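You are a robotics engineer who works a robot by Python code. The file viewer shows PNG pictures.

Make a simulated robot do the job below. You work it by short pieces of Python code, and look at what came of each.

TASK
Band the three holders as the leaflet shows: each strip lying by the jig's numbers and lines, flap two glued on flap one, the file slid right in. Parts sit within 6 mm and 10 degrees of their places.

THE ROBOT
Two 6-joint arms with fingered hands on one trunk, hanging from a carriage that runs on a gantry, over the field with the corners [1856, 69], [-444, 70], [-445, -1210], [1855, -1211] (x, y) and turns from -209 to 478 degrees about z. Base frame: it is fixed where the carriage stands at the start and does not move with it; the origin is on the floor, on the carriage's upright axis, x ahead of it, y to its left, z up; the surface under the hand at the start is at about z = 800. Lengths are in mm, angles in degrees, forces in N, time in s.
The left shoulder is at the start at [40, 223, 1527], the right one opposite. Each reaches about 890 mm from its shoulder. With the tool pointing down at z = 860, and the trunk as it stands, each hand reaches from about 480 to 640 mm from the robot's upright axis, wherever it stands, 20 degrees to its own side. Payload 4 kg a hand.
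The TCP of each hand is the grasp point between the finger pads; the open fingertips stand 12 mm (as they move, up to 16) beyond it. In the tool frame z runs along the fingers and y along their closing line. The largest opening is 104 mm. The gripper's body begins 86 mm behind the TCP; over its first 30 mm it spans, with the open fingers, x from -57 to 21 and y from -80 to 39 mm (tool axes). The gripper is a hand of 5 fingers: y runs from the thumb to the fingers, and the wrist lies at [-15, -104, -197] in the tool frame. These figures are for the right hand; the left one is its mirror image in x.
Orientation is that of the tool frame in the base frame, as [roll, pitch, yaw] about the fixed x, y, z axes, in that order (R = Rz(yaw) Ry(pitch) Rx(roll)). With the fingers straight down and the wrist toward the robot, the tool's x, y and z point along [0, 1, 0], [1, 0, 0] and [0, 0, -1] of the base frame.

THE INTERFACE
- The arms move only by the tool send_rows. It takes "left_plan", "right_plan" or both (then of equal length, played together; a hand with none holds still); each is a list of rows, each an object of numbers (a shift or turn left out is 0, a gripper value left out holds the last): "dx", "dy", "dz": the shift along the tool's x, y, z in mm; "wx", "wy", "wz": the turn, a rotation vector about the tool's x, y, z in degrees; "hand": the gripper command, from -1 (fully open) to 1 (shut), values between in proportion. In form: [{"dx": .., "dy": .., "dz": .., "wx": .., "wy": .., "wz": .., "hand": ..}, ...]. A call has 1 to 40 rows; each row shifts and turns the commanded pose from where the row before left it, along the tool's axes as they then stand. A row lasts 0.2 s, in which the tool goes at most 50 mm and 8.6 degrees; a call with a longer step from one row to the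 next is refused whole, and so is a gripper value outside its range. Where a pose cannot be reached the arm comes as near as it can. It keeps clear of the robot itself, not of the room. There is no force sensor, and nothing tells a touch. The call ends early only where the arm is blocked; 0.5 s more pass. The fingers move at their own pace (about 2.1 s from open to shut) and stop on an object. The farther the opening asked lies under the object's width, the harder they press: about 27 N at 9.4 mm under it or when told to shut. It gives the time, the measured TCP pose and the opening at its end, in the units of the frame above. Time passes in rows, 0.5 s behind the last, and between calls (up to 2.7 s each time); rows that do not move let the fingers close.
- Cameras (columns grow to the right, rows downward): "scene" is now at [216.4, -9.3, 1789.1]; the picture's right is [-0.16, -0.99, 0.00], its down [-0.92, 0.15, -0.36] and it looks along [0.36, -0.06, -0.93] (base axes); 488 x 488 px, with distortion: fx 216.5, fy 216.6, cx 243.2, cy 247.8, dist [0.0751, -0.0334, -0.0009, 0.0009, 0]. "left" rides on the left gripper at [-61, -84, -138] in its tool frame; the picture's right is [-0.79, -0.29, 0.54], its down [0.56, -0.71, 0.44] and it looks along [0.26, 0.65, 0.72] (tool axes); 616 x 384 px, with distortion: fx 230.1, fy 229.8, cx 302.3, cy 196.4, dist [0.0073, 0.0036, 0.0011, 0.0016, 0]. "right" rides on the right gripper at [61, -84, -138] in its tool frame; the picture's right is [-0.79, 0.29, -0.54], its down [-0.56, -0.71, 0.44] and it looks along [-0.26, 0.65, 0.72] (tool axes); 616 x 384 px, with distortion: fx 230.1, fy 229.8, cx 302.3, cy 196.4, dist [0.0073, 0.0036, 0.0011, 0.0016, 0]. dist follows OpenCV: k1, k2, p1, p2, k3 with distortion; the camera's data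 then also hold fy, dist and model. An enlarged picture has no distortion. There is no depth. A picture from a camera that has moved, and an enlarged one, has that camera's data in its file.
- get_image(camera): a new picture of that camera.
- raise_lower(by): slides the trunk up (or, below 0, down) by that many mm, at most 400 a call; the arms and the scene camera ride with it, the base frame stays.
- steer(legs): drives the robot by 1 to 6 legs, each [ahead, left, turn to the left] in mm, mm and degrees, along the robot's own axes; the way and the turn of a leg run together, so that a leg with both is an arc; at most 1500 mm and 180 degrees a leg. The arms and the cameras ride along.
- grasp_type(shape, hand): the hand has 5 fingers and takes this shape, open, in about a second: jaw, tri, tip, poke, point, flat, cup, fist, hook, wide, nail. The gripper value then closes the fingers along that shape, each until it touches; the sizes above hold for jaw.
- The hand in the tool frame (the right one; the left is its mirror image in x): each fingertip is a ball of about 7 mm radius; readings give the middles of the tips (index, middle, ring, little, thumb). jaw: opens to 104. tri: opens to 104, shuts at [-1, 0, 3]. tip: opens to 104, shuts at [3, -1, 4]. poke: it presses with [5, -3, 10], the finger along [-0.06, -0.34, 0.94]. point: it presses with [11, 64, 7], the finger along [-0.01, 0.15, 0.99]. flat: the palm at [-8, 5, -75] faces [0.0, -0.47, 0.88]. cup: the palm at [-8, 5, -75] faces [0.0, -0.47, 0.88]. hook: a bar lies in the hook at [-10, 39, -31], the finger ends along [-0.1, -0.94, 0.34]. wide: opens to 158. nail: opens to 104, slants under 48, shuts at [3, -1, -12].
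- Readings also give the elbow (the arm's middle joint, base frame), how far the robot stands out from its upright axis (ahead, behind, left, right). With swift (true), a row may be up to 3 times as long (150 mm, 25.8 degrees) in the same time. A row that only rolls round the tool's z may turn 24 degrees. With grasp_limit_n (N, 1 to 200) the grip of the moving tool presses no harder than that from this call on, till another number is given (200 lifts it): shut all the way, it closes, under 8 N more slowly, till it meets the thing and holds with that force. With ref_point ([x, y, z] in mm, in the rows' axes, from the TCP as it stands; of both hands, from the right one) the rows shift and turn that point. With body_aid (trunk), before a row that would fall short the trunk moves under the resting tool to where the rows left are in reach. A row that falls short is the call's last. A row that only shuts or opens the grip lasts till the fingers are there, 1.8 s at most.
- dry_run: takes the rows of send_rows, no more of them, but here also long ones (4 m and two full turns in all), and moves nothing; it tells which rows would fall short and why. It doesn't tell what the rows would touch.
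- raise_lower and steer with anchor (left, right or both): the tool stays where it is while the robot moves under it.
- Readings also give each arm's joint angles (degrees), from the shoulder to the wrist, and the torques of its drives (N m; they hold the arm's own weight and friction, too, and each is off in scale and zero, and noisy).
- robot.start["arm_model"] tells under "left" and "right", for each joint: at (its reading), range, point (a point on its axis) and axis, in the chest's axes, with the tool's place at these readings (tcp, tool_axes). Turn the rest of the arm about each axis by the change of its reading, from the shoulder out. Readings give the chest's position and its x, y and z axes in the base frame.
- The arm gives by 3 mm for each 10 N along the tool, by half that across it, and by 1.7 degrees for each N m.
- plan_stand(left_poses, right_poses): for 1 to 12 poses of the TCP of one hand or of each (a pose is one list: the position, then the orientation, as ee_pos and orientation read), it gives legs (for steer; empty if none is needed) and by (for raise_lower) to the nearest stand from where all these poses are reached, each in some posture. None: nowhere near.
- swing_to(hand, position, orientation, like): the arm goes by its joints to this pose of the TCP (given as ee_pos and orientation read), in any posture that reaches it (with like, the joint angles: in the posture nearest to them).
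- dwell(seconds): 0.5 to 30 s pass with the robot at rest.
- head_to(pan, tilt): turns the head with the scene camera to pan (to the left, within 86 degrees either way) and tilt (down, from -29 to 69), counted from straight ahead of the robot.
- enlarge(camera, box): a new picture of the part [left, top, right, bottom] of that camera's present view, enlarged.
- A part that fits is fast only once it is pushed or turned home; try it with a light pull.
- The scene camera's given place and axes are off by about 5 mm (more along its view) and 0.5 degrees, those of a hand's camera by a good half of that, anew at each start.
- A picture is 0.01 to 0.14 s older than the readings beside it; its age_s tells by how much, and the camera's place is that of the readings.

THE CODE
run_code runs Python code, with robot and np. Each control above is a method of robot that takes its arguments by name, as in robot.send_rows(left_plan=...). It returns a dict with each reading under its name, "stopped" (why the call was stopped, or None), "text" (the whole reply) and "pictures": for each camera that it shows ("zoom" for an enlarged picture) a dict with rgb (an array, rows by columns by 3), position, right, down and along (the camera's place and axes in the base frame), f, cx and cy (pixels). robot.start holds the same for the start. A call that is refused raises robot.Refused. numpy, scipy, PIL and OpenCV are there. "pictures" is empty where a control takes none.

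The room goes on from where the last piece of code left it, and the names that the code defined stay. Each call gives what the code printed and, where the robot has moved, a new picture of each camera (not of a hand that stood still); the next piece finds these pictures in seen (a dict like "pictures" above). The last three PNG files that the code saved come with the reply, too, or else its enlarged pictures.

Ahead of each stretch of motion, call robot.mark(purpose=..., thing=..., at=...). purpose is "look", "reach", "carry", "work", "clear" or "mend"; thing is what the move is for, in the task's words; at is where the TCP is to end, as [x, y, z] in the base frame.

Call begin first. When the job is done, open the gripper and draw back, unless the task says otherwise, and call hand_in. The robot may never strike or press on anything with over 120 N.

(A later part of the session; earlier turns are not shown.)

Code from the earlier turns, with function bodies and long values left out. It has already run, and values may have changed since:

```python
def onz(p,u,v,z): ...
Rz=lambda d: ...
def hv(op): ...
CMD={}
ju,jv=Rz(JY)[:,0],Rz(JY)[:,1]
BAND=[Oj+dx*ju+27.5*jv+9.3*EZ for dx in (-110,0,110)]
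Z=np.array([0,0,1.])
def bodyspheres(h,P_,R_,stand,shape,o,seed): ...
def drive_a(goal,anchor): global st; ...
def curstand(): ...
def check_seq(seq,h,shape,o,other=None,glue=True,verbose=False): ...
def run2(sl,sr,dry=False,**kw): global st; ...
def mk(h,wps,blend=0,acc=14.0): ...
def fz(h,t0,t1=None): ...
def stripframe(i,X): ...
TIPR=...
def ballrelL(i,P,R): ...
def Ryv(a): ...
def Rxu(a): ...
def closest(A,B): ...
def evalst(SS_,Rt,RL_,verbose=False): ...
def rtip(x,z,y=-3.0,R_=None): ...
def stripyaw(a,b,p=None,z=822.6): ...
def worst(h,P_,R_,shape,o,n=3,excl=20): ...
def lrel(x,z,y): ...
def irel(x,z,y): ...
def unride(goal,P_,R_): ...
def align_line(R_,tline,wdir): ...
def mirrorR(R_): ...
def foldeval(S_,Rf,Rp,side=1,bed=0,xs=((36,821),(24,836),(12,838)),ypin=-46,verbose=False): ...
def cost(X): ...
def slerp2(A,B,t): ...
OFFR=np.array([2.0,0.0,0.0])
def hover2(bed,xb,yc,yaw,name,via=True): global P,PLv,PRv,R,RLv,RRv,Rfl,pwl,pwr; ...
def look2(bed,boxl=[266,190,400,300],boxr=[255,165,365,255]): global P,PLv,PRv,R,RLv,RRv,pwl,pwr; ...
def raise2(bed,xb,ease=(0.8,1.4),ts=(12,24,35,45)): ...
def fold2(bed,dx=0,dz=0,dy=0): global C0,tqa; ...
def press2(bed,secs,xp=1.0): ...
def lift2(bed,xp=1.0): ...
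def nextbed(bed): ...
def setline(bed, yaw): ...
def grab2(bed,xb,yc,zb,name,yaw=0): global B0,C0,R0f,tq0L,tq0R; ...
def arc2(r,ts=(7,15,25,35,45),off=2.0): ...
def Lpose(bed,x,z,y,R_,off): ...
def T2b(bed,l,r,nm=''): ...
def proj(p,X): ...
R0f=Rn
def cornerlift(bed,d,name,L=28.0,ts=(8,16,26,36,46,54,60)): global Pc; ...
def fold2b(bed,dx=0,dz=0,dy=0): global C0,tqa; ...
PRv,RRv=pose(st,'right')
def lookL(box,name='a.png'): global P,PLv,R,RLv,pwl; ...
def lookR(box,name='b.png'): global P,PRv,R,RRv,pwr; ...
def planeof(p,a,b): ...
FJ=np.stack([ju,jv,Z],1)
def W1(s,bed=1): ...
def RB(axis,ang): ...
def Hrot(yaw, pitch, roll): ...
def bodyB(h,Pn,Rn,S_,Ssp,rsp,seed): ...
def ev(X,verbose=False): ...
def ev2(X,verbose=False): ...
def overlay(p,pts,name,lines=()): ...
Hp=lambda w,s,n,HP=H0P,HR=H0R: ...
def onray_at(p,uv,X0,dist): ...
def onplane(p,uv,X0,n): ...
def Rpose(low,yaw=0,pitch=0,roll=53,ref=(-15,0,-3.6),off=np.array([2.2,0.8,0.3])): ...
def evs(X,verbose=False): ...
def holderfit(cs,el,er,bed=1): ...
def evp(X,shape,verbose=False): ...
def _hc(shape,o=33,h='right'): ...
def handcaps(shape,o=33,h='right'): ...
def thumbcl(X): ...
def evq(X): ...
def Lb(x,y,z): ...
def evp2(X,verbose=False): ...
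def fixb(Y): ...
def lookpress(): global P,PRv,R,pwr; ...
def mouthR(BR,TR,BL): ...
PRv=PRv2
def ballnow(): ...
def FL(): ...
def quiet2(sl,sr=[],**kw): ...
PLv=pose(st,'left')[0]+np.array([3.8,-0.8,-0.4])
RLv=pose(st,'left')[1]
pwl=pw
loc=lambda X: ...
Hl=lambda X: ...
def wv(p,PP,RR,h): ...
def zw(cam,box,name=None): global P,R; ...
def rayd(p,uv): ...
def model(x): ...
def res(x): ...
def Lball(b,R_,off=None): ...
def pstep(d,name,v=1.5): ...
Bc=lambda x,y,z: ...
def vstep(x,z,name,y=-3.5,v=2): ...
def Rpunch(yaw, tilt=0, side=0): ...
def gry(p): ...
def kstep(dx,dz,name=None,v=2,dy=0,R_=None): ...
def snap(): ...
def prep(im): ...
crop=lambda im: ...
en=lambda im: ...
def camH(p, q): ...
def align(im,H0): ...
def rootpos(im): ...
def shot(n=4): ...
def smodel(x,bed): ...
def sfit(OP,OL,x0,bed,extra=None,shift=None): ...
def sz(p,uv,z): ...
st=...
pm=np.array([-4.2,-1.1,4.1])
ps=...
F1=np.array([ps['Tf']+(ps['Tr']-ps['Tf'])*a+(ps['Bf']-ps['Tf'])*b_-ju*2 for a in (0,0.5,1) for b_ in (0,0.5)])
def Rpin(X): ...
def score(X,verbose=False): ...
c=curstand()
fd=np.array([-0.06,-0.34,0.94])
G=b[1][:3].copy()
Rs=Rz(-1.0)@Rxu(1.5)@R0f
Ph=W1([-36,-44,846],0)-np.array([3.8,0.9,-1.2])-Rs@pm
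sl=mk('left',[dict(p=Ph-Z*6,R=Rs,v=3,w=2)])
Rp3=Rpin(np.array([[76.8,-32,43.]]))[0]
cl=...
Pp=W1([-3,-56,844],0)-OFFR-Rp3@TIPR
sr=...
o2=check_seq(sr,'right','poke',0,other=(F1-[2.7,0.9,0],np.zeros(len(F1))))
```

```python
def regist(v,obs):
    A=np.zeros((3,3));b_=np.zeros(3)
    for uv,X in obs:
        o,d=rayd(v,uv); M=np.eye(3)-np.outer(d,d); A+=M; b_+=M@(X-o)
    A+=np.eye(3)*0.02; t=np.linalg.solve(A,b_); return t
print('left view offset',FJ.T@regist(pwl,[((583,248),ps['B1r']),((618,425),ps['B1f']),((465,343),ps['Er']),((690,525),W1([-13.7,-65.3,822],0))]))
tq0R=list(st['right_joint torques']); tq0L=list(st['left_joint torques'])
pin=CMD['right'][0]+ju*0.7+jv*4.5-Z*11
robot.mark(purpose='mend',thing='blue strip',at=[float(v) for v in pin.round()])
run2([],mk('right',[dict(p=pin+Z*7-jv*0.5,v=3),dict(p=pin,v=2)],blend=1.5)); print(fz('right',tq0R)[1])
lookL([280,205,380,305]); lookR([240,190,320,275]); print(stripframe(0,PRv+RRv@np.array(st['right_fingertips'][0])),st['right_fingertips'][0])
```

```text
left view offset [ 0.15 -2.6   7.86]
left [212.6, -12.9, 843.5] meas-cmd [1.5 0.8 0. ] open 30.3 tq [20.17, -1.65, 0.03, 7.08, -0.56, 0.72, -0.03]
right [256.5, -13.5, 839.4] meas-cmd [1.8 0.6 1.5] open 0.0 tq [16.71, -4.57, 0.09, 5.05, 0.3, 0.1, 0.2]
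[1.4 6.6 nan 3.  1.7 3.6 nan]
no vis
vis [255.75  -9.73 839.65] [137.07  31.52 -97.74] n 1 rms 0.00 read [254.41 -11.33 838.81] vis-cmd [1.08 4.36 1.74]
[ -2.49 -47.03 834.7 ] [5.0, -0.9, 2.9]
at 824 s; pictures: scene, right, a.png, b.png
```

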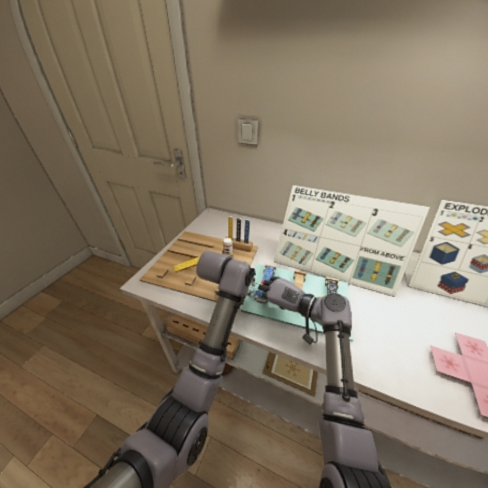

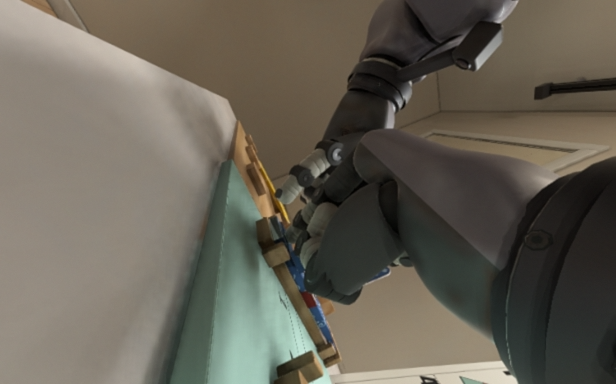

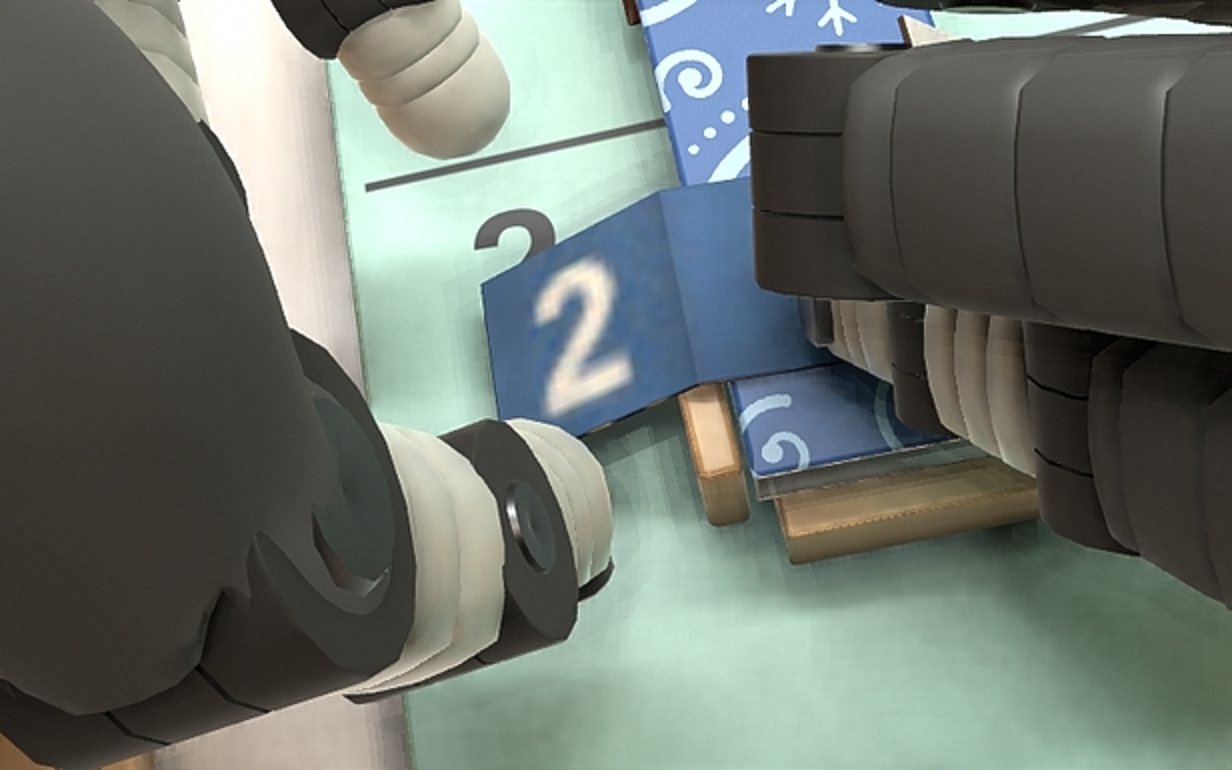

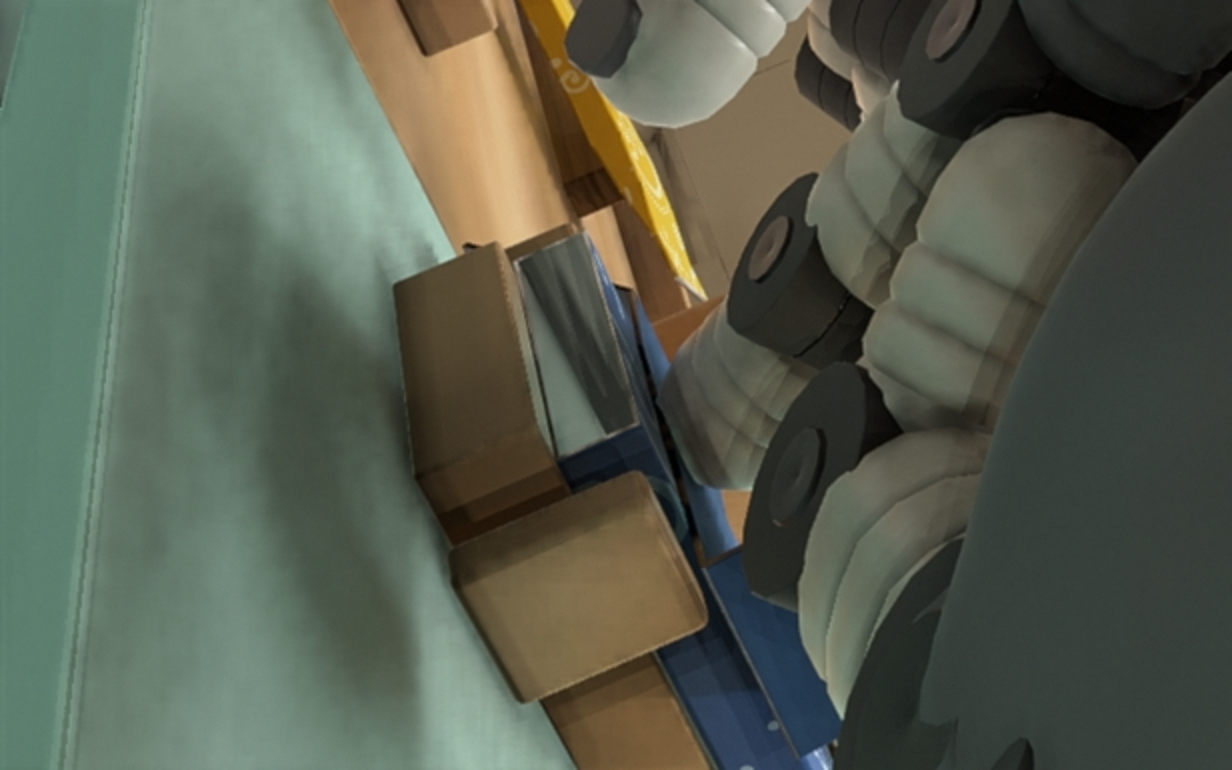

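```python
g_=lambda uv,z: stripframe(0,onz(pwl,uv[0]/2,uv[1]/2,z)).round(1)
print('B1r',g_((659,192),830.4),'B1f',g_((699,385),830.4),'Er',g_((482,287),813.3),'front edge',g_((580,437),820),'bed',g_((777,498),822),'mouth TL',g_((751,474),829.8))
print(ballrelL(0,PLv,RLv),stripframe(0,PLv+RLv@pm),FJ.T@RLv@np.array([-7.8,33.8,0.5]),st['left_fingertips'])
```

```text
B1r [-17.6 -32.3 830.4] B1f [-18.2 -53.4 830.4] Er [-39.2 -30.5 813.3] front edge [-31.1 -52.2 820. ] bed [-13.3 -62.8 822. ] mouth TL [-15.4 -62.6 829.8]
[[-36.25 -21.25 840.59]
 [-34.93 -65.72 841.63]] [-34.61 -44.23 840.94] [ 1.33 34.66  0.57] [[-6.8, 21.8, 4.2], [9.4, -3.9, -47.2], [26.6, -7.1, -55.9], [42.2, -10.9, -61.6], [-0.2, -22.2, 3.0]]
at 824 s; pictures: none, as the robot has not moved
```

```python
Pc=CMD['left'][0]+ju*4.6+jv*1.0-Z*18.6
run2([(p,R_,hv(29)) for p,R_,g in mk('left',[dict(p=Pc+Z*8-ju*1.5,v=5),dict(p=Pc,v=3)],blend=3)],[])
lookL([280,200,380,300]); lookR([240,180,320,265]); print(ballrelL(0,PLv,RLv),stripframe(0,PLv+RLv@pm),fz('left',tq0L)[1],st['left_fingertips'])
```

```text
left [215.7, -11.5, 824.4] meas-cmd [ 0.1  0.8 -0.5] open 30.3 tq [20.02, -2.26, -0.09, 7.36, -0.68, 0.83, 0.02]
right [256.8, -12.2, 840.3] meas-cmd [2.1 1.9 2.4] open 0.0 tq [16.54, -5.42, 0.2, 4.73, 0.26, 0.07, 0.21]
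no vis
vis [256.5   -9.5  839.14] [137.13  31.51 -97.73] n 1 rms 0.00 read [254.93 -11.31 838.47] vis-cmd [1.84 4.6  1.23]
[[-33.03 -20.15 821.49]
 [-31.71 -64.62 822.53]] [-31.39 -43.13 821.84] [  1.4 -19.2   nan  -1.3   nan  -1.3   nan] [[-6.8, 21.8, 4.2], [9.4, -3.9, -47.2], [26.6, -7.1, -55.9], [42.2, -10.9, -61.6], [-0.2, -22.2, 3.0]]
at 826 s; pictures: scene, left, a.png, b.png
```

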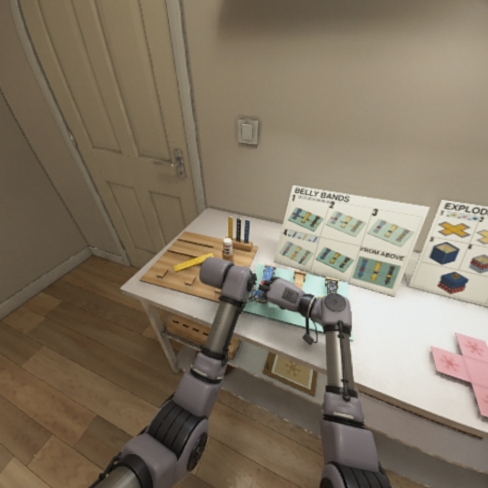

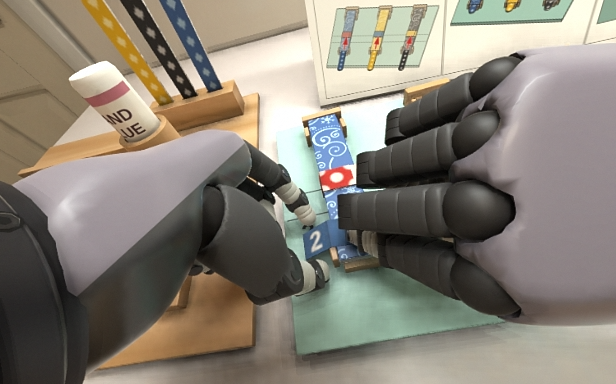

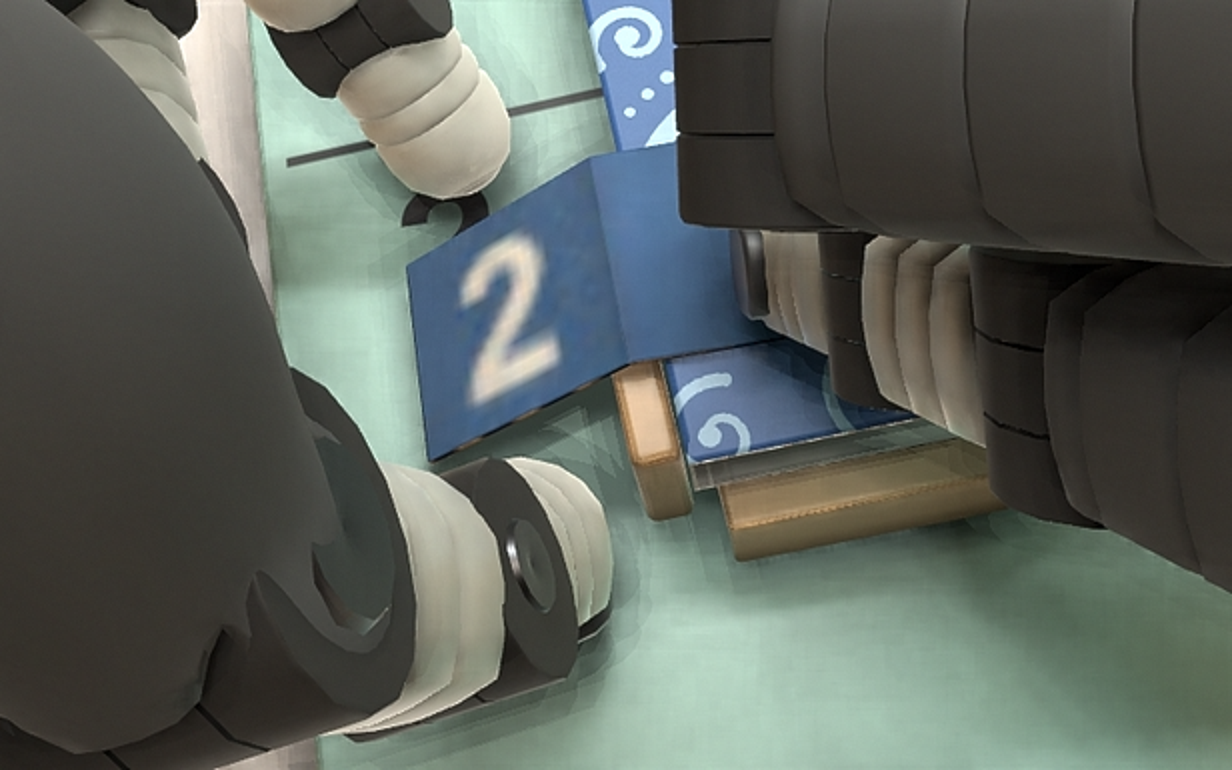

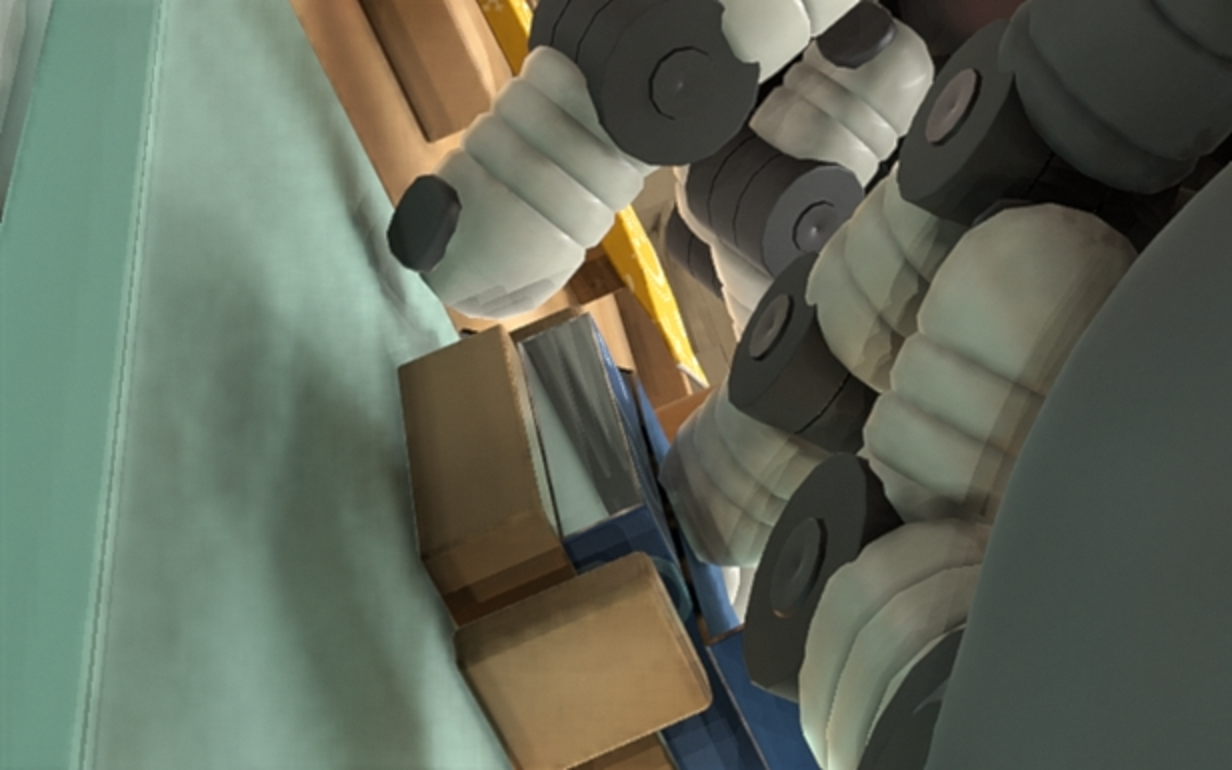

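```python
print('B1r',g_((588,158),830.4),'B1f',g_((630,363),830.4),'Er',g_((406,266),813.3),'Ef',g_((431,462),813.3))
Eo=(g_((406,266),813.3)+g_((431,462),813.3))/2; Bo=(g_((588,158),830.4)+g_((630,363),830.4))/2; m=stripframe(0,PLv+RLv@pm)
zt=m[2]-0.6; xt=Eo[0]+(zt-Eo[2])/(Bo[2]-Eo[2])*(Bo[0]-Eo[0])-0.3; print('target',xt,zt,'now',m)
Pc=CMD['left'][0]+ju*float(np.clip(xt-m[0],-1,2.6))-Z*0.6+jv*0.3
run2([(Pc,Rs,hv(27))]*2+[(Pc,Rs,hv(14))]*5,[],grasp_limit_n=2.5)
print(st['left_fingertips'],fz('left',tq0L)[1])
lookL([280,200,380,300])
```

```text
B1r [-19.6 -32.  830.4] B1f [-19.9 -53.1 830.4] Er [-40.8 -30.1 813.3] Ef [-41.1 -51.5 813.3]
target -31.405316146852766 821.2407591456989 now [-31.39 -43.13 821.84]
left [216.1, -10.4, 824.6] meas-cmd [0.6 1.6 0.3] open 18.3 tq [19.75, -2.72, 0.06, 7.07, -0.47, 0.59, -0.07]
right [255.5, -11.3, 840.5] meas-cmd [0.8 2.8 2.6] open 0.0 tq [16.59, -4.91, 0.1, 4.79, 0.25, 0.08, 0.21]
[[-7.1, 13.6, 4.3], [10.8, -4.4, -52.3], [25.9, -6.7, -59.2], [42.5, -8.0, -65.9], [-0.6, -14.6, 1.4]] [  1.9 -28.    nan  -0.6   nan   0.8   nan]
no vis
at 828 s; pictures: scene, left, a.png
```

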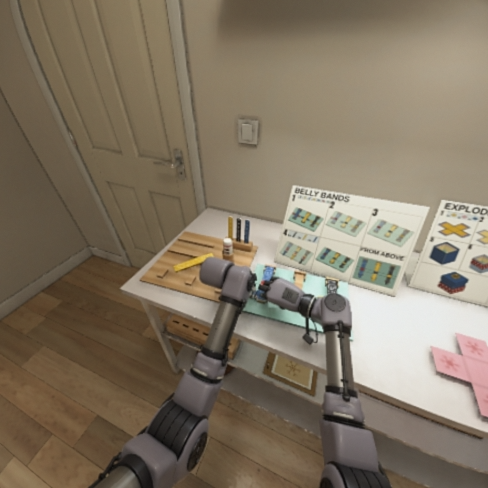

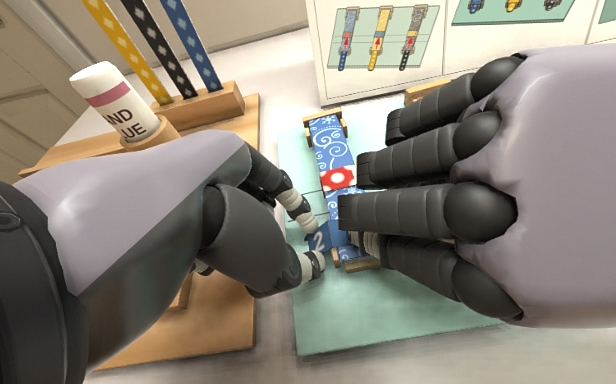

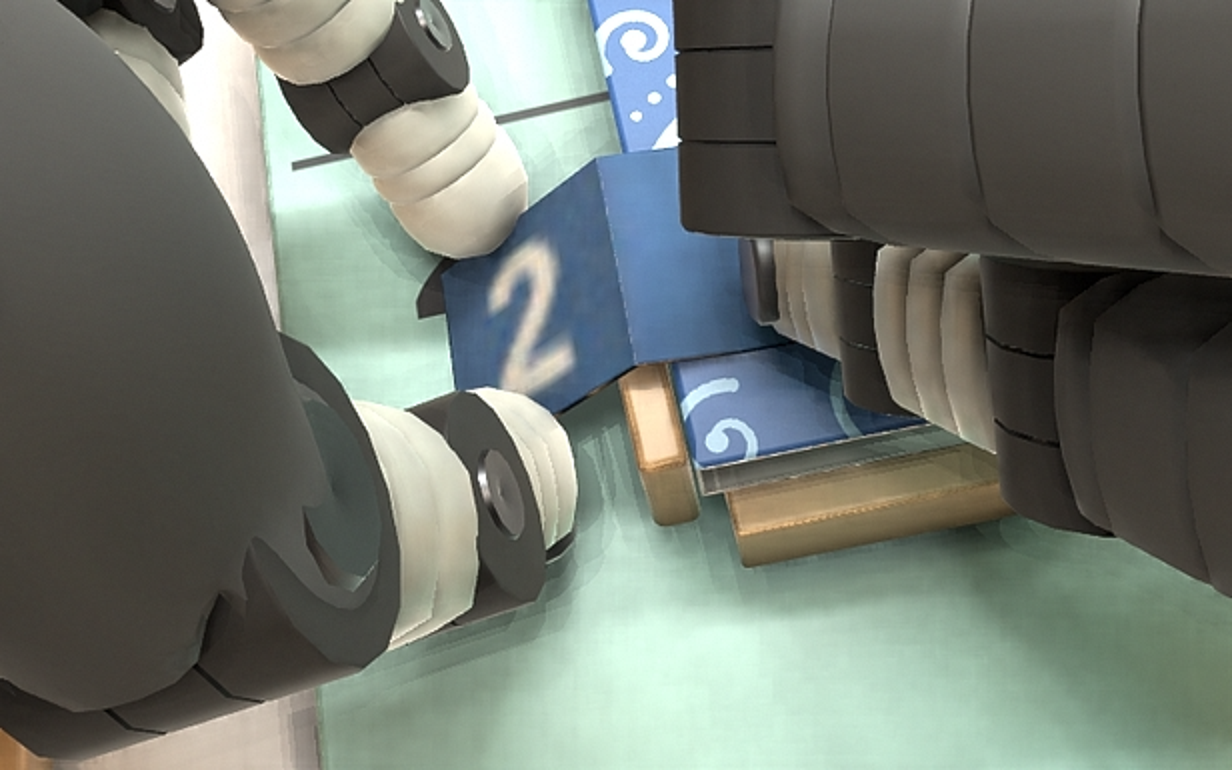

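```python
Pc2=Pc+ju*3.0-Z*1.3-jv*0.5
Rs2=Rxu(1.5)@Rs; Pc2=Pc2+Rs@pm-Rs2@pm
run2([(Pc,Rs,hv(28))]*3+[(p,R_,hv(28)) for p,R_,g in mk('left',[dict(p=Pc2,R=Rs2,v=1.8,w=1)])],[],grasp_limit_n=10)
Pc=Pc2; Rs=Rs2
lookL([280,200,380,300]); lookR([240,180,320,265]); print(ballrelL(0,PLv,RLv),stripframe(0,PLv+RLv@pm),fz('left',tq0L)[1],st['left_fingertips'])
```

```text
left [219.8, -12.9, 823.6] meas-cmd [ 1.2 -0.6  0.6] open 29.7 tq [18.4, -2.43, -0.16, 5.84, -0.4, 0.38, -0.07]
right [253.8, -12.8, 838.8] meas-cmd [-0.9  1.3  0.9] open 0.0 tq [16.82, -5.85, 0.31, 4.76, 0.43, 0.1, 0.19]
no vis
vis [256.37 -10.32 838.54] [137.14  31.52 -97.75] n 1 rms 0.00 read [254.78 -12.13 837.86] vis-cmd [1.71 3.77 0.63]
[[-29.24 -23.59 821.26]
 [-28.09 -65.9  821.54]] [-27.45 -44.84 821.  ] [  3.9 -20.8   nan   2.5   nan   2.5   nan] [[-6.5, 20.1, 4.0], [9.6, -4.0, -48.4], [26.4, -6.0, -56.0], [42.9, -10.0, -62.8], [0.0, -21.7, 2.6]]
at 831 s; pictures: scene, left, a.png, b.png
```

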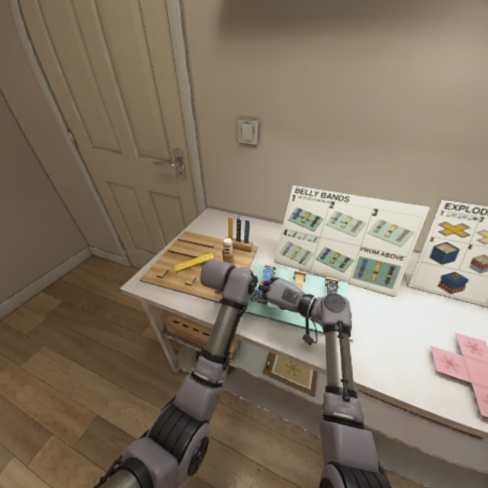

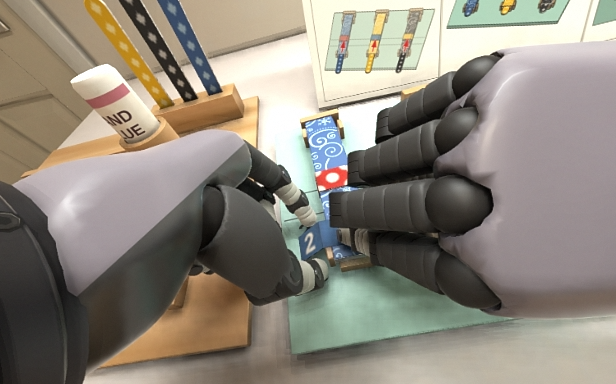

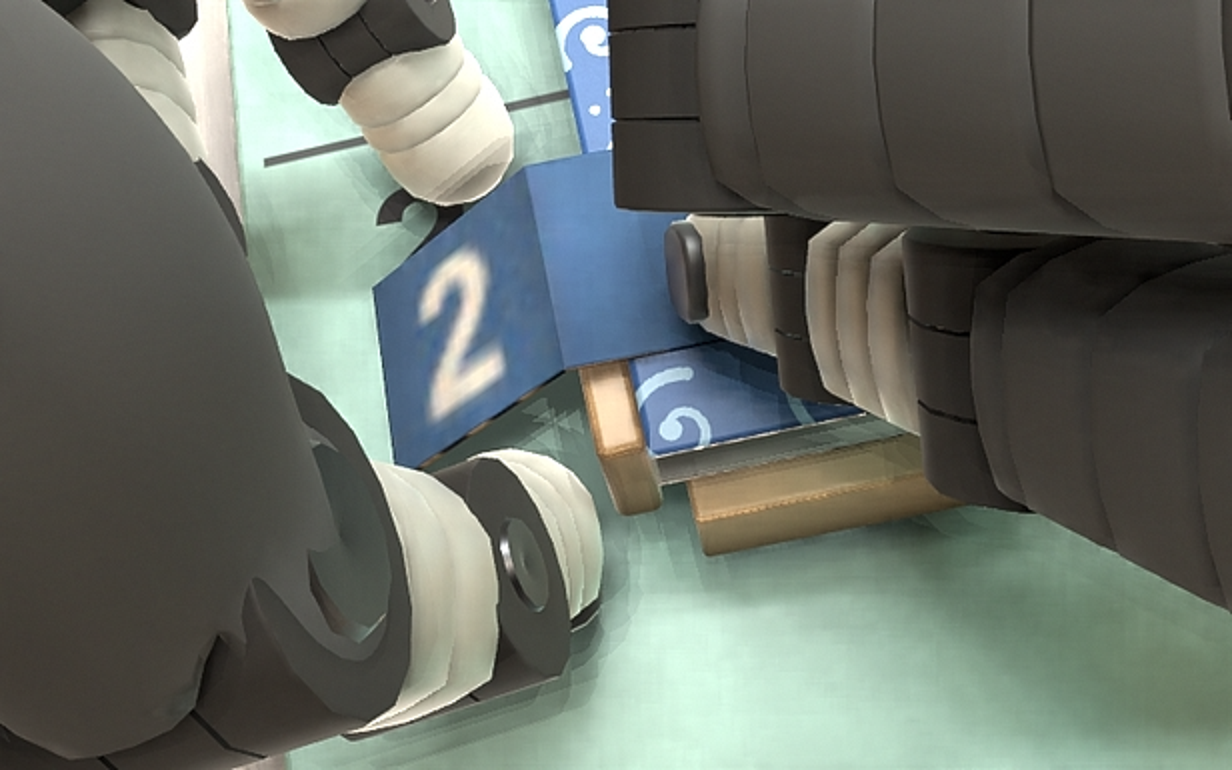

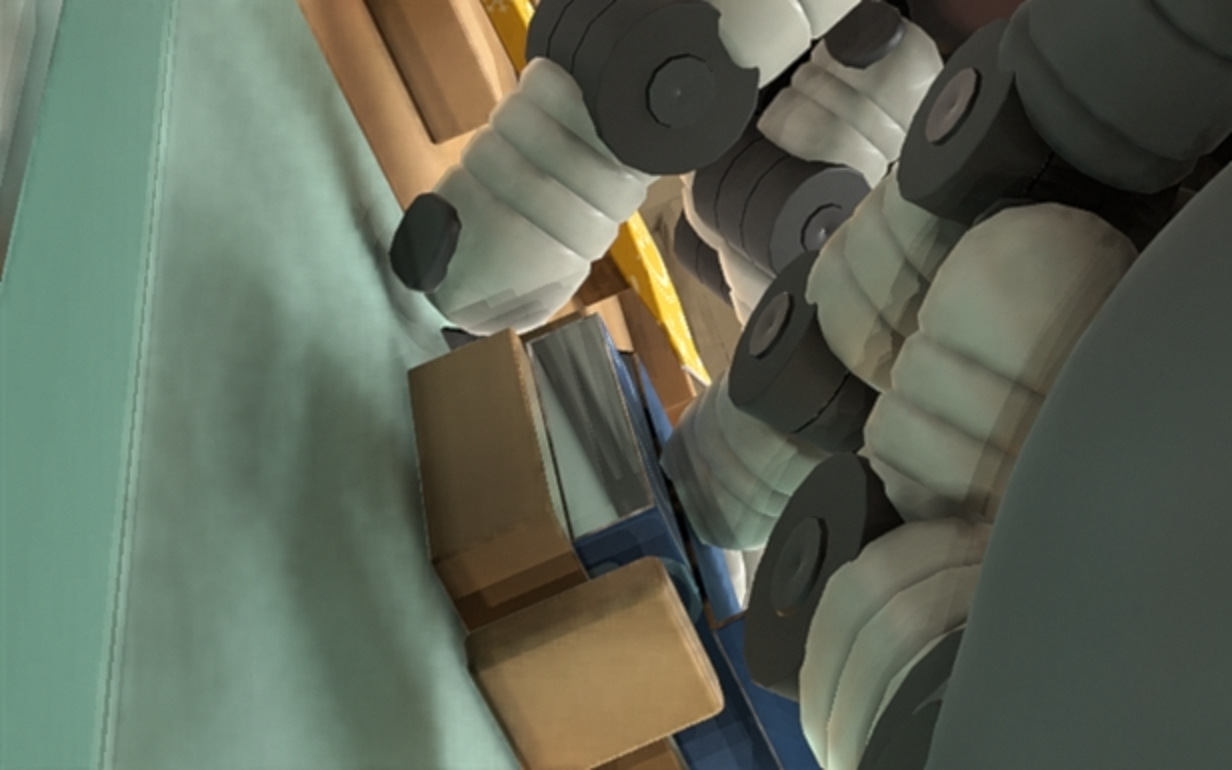

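```python
Er_=g_((373,289),813.3)
for zb in (830.2,831,832): 
    b1=g_((524,167),zb); print(zb,b1,g_((565,370),zb),Er_,np.linalg.norm(b1-Er_))
print('guide',g_((580,367),828),'bed',g_((687,482),822), 'mouth',g_((649,454),829.8))
b1=g_((524,167),830.6); d=(b1-Er_)[[0,2]]; d/=np.linalg.norm(d); nn=np.array([-d[1],d[0]])
for b_ in ballrelL(0,PLv,RLv): print('offset above plane',(b_[[0,2]]-Er_[[0,2]])@nn,'from end',(b_[[0,2]]-Er_[[0,2]])@d)
T=np.array(st['left_fingertips']); overlay(pwl,[('i',PLv+RLv@T[0]),('t',PLv+RLv@T[4])],'a.png')
```

```text
830.2 [-21.8 -33.6 830.2] [-21.5 -54.7 830.2] [-40.7 -33.7 813.3] 25.3540923718441
831 [-21.7 -34.  831. ] [-21.5 -55.1 831. ] [-40.7 -33.7 813.3] 25.96882746679183
832 [-21.6 -34.7 832. ] [-21.4 -55.6 832. ] [-40.7 -33.7 813.3] 26.748831750190543
guide [-20.3 -53.7 828. ] bed [-13.3 -63.7 822. ] mouth [-15.9 -63.6 829.8]
offset above plane -1.8302321968954005 from end 13.835433553806082
offset above plane -2.3941267523654686 from end 14.875192724792305
at 831 s; pictures: a.png
```

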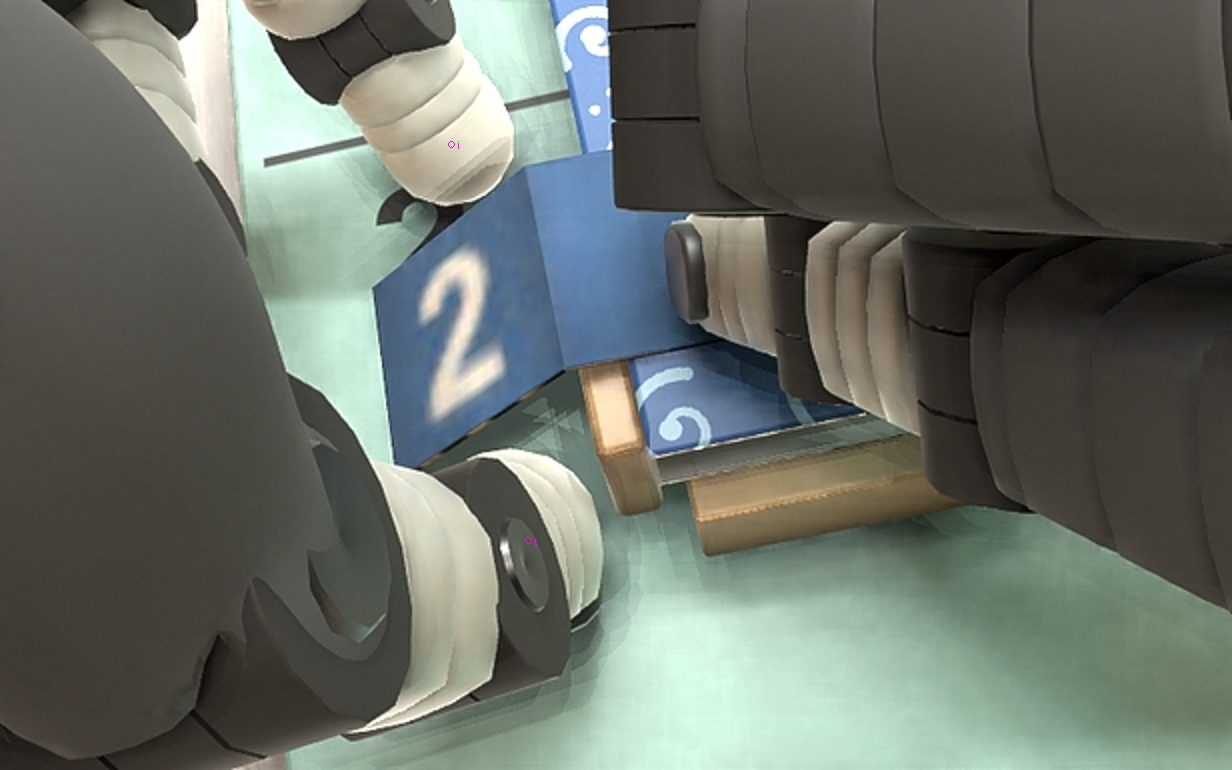

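```python
Pc=Pc+Z*1.5
run2([(Pc,Rs,hv(28))]*2+[(Pc,Rs,hv(14))]*5,[],grasp_limit_n=2.5)
lookL([280,200,380,300]); print(ballrelL(0,PLv,RLv),fz('left',tq0L)[1],st['left_fingertips'])
```

```text
left [220.8, -11.1, 824.0] meas-cmd [ 2.2  1.2 -0.5] open 22.1 tq [19.73, -2.38, -0.25, 7.68, -0.66, 0.83, -0.03]
right [253.9, -12.9, 838.8] meas-cmd [-0.8  1.2  0.9] open 0.0 tq [16.75, -5.34, 0.26, 4.88, 0.4, -0.01, 0.23]
no vis
[[-27.11 -26.59 822.77]
 [-28.04 -58.64 821.35]] [  1.9 -19.6   nan  -2.1   nan  -1.2   nan] [[-6.9, 15.3, 3.1], [9.5, -3.8, -51.7], [26.5, -7.3, -59.7], [41.7, -9.8, -65.6], [0.2, -16.0, 3.0]]
at 833 s; pictures: scene, left, a.png
```

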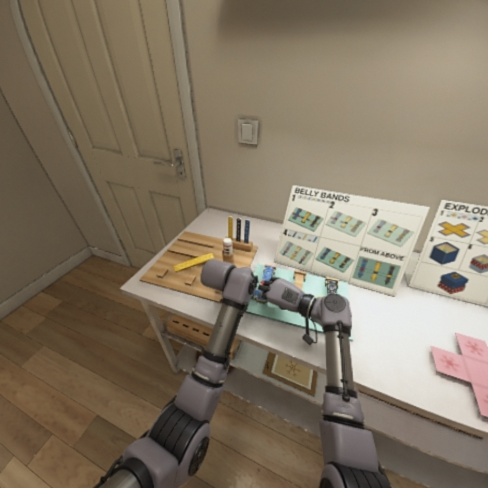

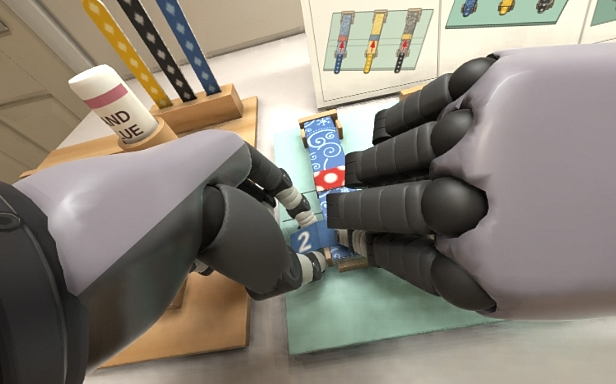

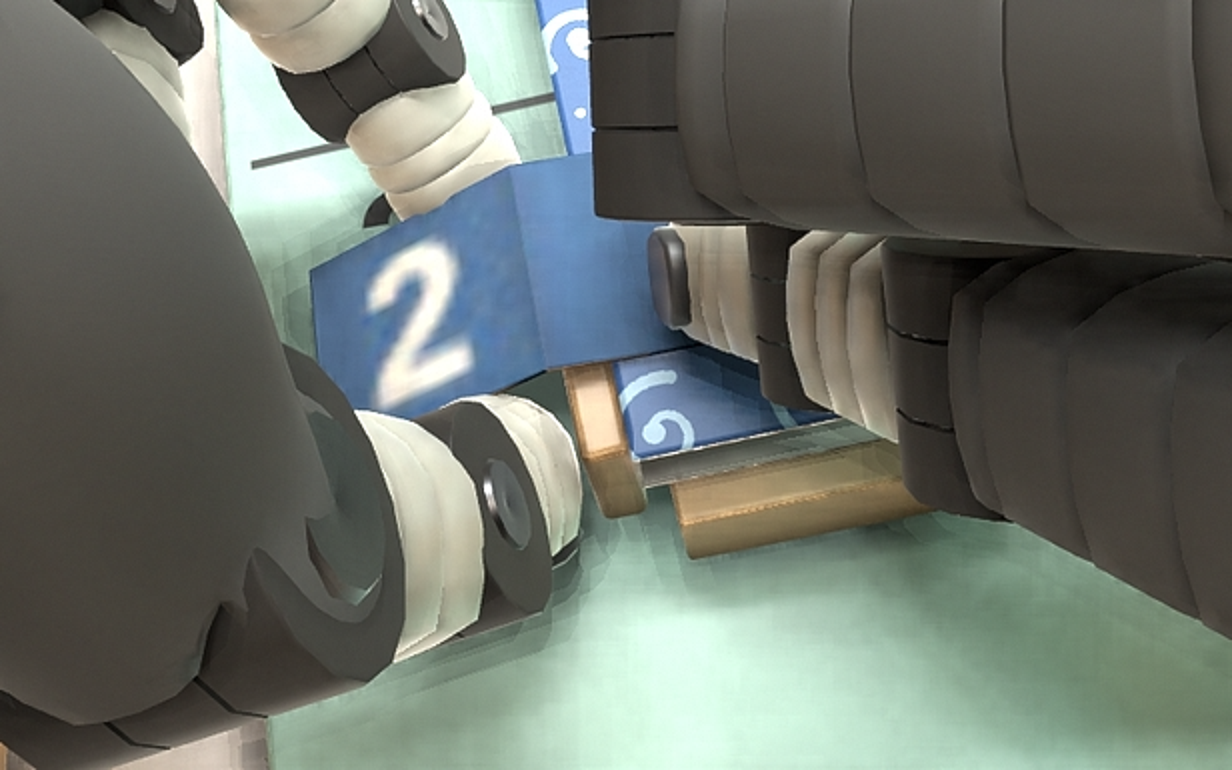

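```python
Pb=Pc+ju*1.0     # commanded pose that matches the tips at (-27.6, 822)
def arcp(a,r): return Pb+ju*(-12.8-r*np.cos(np.radians(a))+27.6)+Z*(830.3+r*np.sin(np.radians(a))-822)
seq=[(arcp(a,r)-ju*0.7,Rs,hv(14)) for a,r in ((-24,17.2),(-14,17.4),(-2,17.7),(11,18),(24,18.2),(36,18.4),(46,18.5),(53,18.5),(56,18.5))]
run2(seq,[]); print('pin',fz('right',tq0R)[1],st['left_fingertips'])
lookL([280,200,380,300]); lookR([240,180,320,265]); print(ballrelL(0,PLv,RLv))
```

```text
left [222.7, -11.7, 847.8] meas-cmd [-0.6  0.1 -0.3] open 14.9 tq [20.03, -2.78, -0.16, 7.29, -0.64, 0.74, -0.02]
right [253.9, -13.0, 838.8] meas-cmd [-0.8  1.1  0.9] open 0.0 tq [16.74, -4.96, 0.14, 4.92, 0.32, 0.05, 0.17]
pin [1.4 4.8 nan 3.3 1.6 4.2 nan] [[-7.1, 14.2, 3.7], [9.7, -3.6, -47.4], [26.6, -7.0, -55.9], [42.4, -9.7, -61.8], [0.6, -14.8, 2.8]]
no vis
vis [256.47 -10.63 838.52] [137.14  31.51 -97.75] n 1 rms 0.00 read [254.97 -12.34 837.86] vis-cmd [1.81 3.46 0.61]
[[-24.68 -28.39 846.12]
 [-26.86 -58.31 845.15]]
at 835 s; pictures: scene, left, a.png, b.png
```

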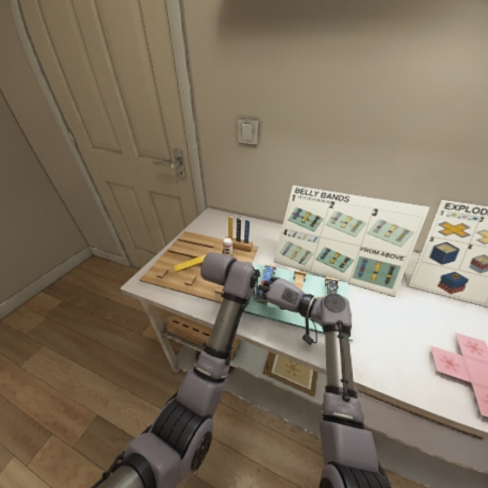

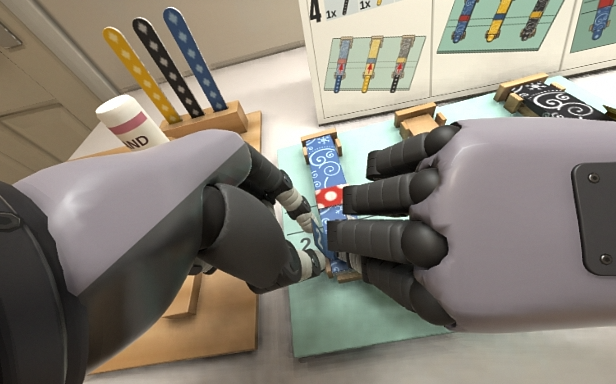

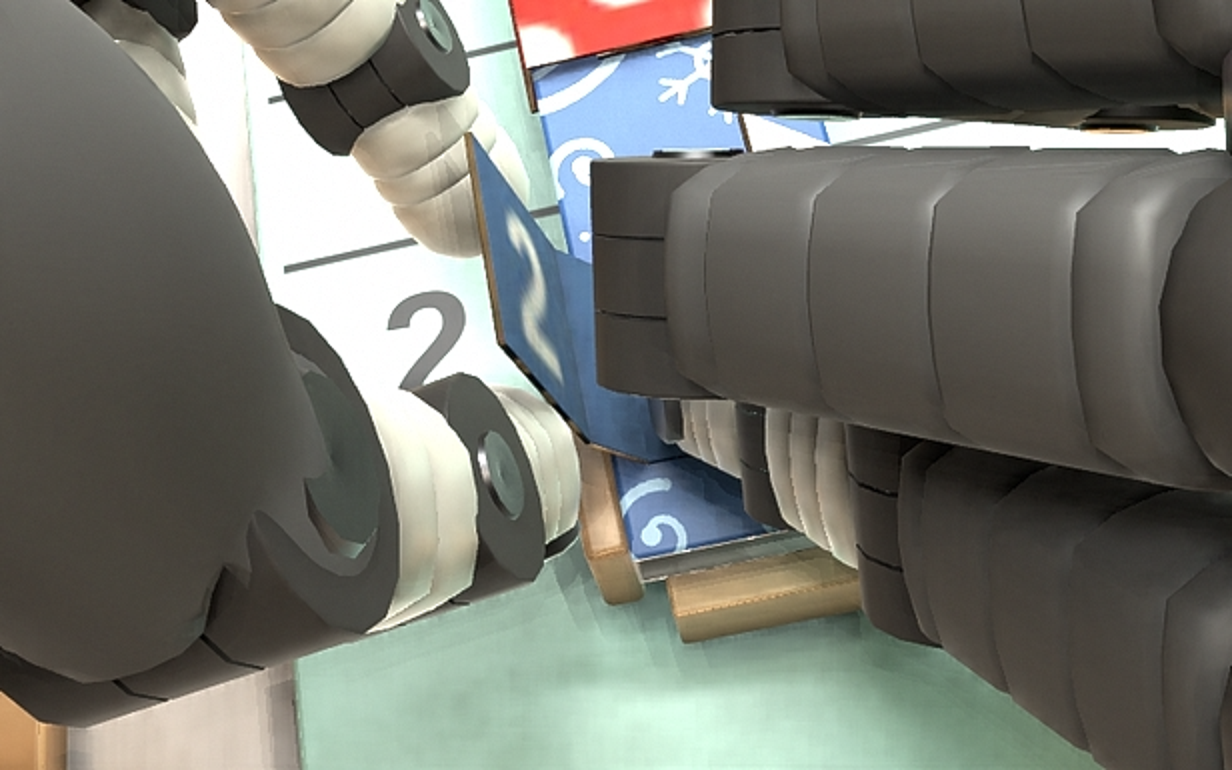

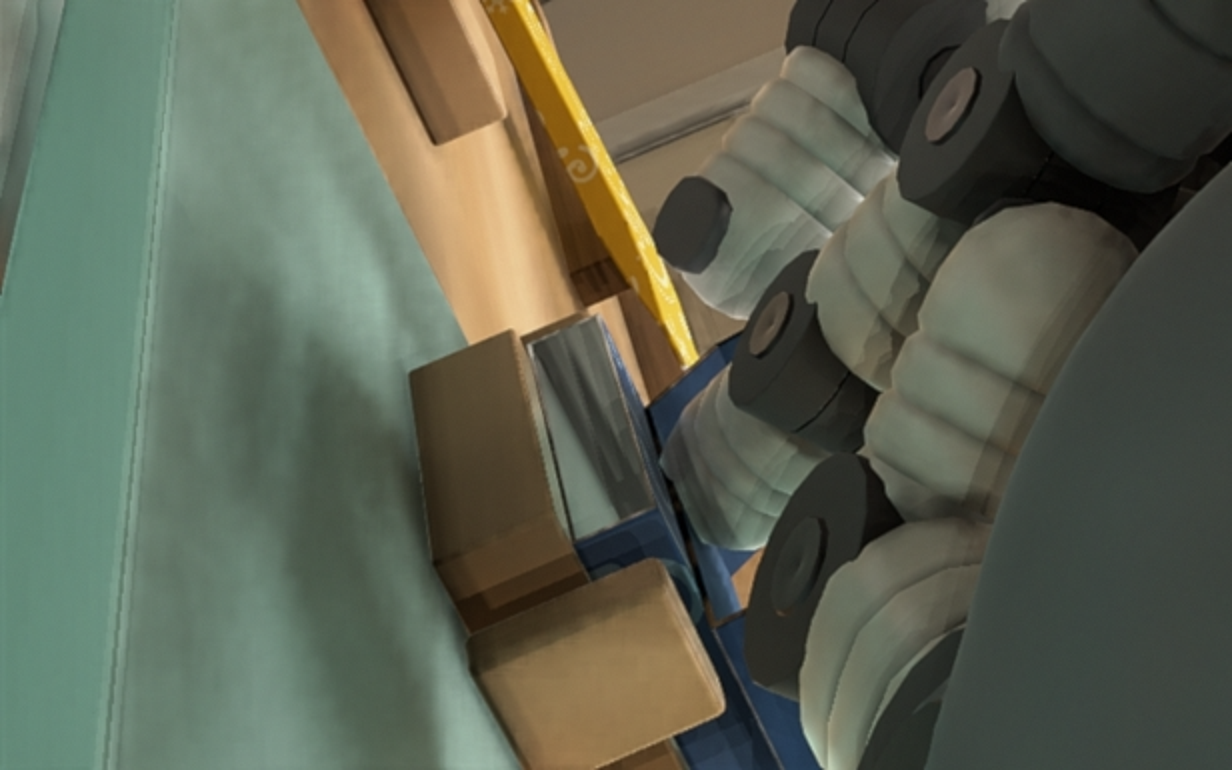

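```python
P1=arcp(30,27)-ju*0.7
run2([(p,R_,hv(29)) for p,R_,g in mk('left',[dict(p=P1,v=3)])]+[(P1,Rs,hv(29))]*2,[],grasp_limit_n=10)
lookL([270,200,380,300]); lookR([240,160,340,265]); print(ballrelL(0,PLv,RLv),stripframe(0,PLv+RLv@pm))
```

```text
left [211.0, -12.1, 846.0] meas-cmd [ 0.7  0.9 -0.3] open 29.1 tq [20.7, -2.49, -0.05, 7.19, -0.67, 0.74, 0.01]
right [253.8, -13.0, 838.9] meas-cmd [-0.9  1.1  1. ] open 0.0 tq [16.62, -5.04, 0.29, 4.97, 0.21, 0.08, 0.22]
no vis
vis [256.31 -10.59 838.6 ] [137.12  31.51 -97.76] n 1 rms 0.00 read [254.77 -12.34 837.9 ] vis-cmd [1.65 3.51 0.69]
[[-38.   -21.29 843.61]
 [-36.46 -64.33 843.9 ]] [-36.14 -43.23 843.41]
at 836 s; pictures: scene, left, a.png, b.png
```

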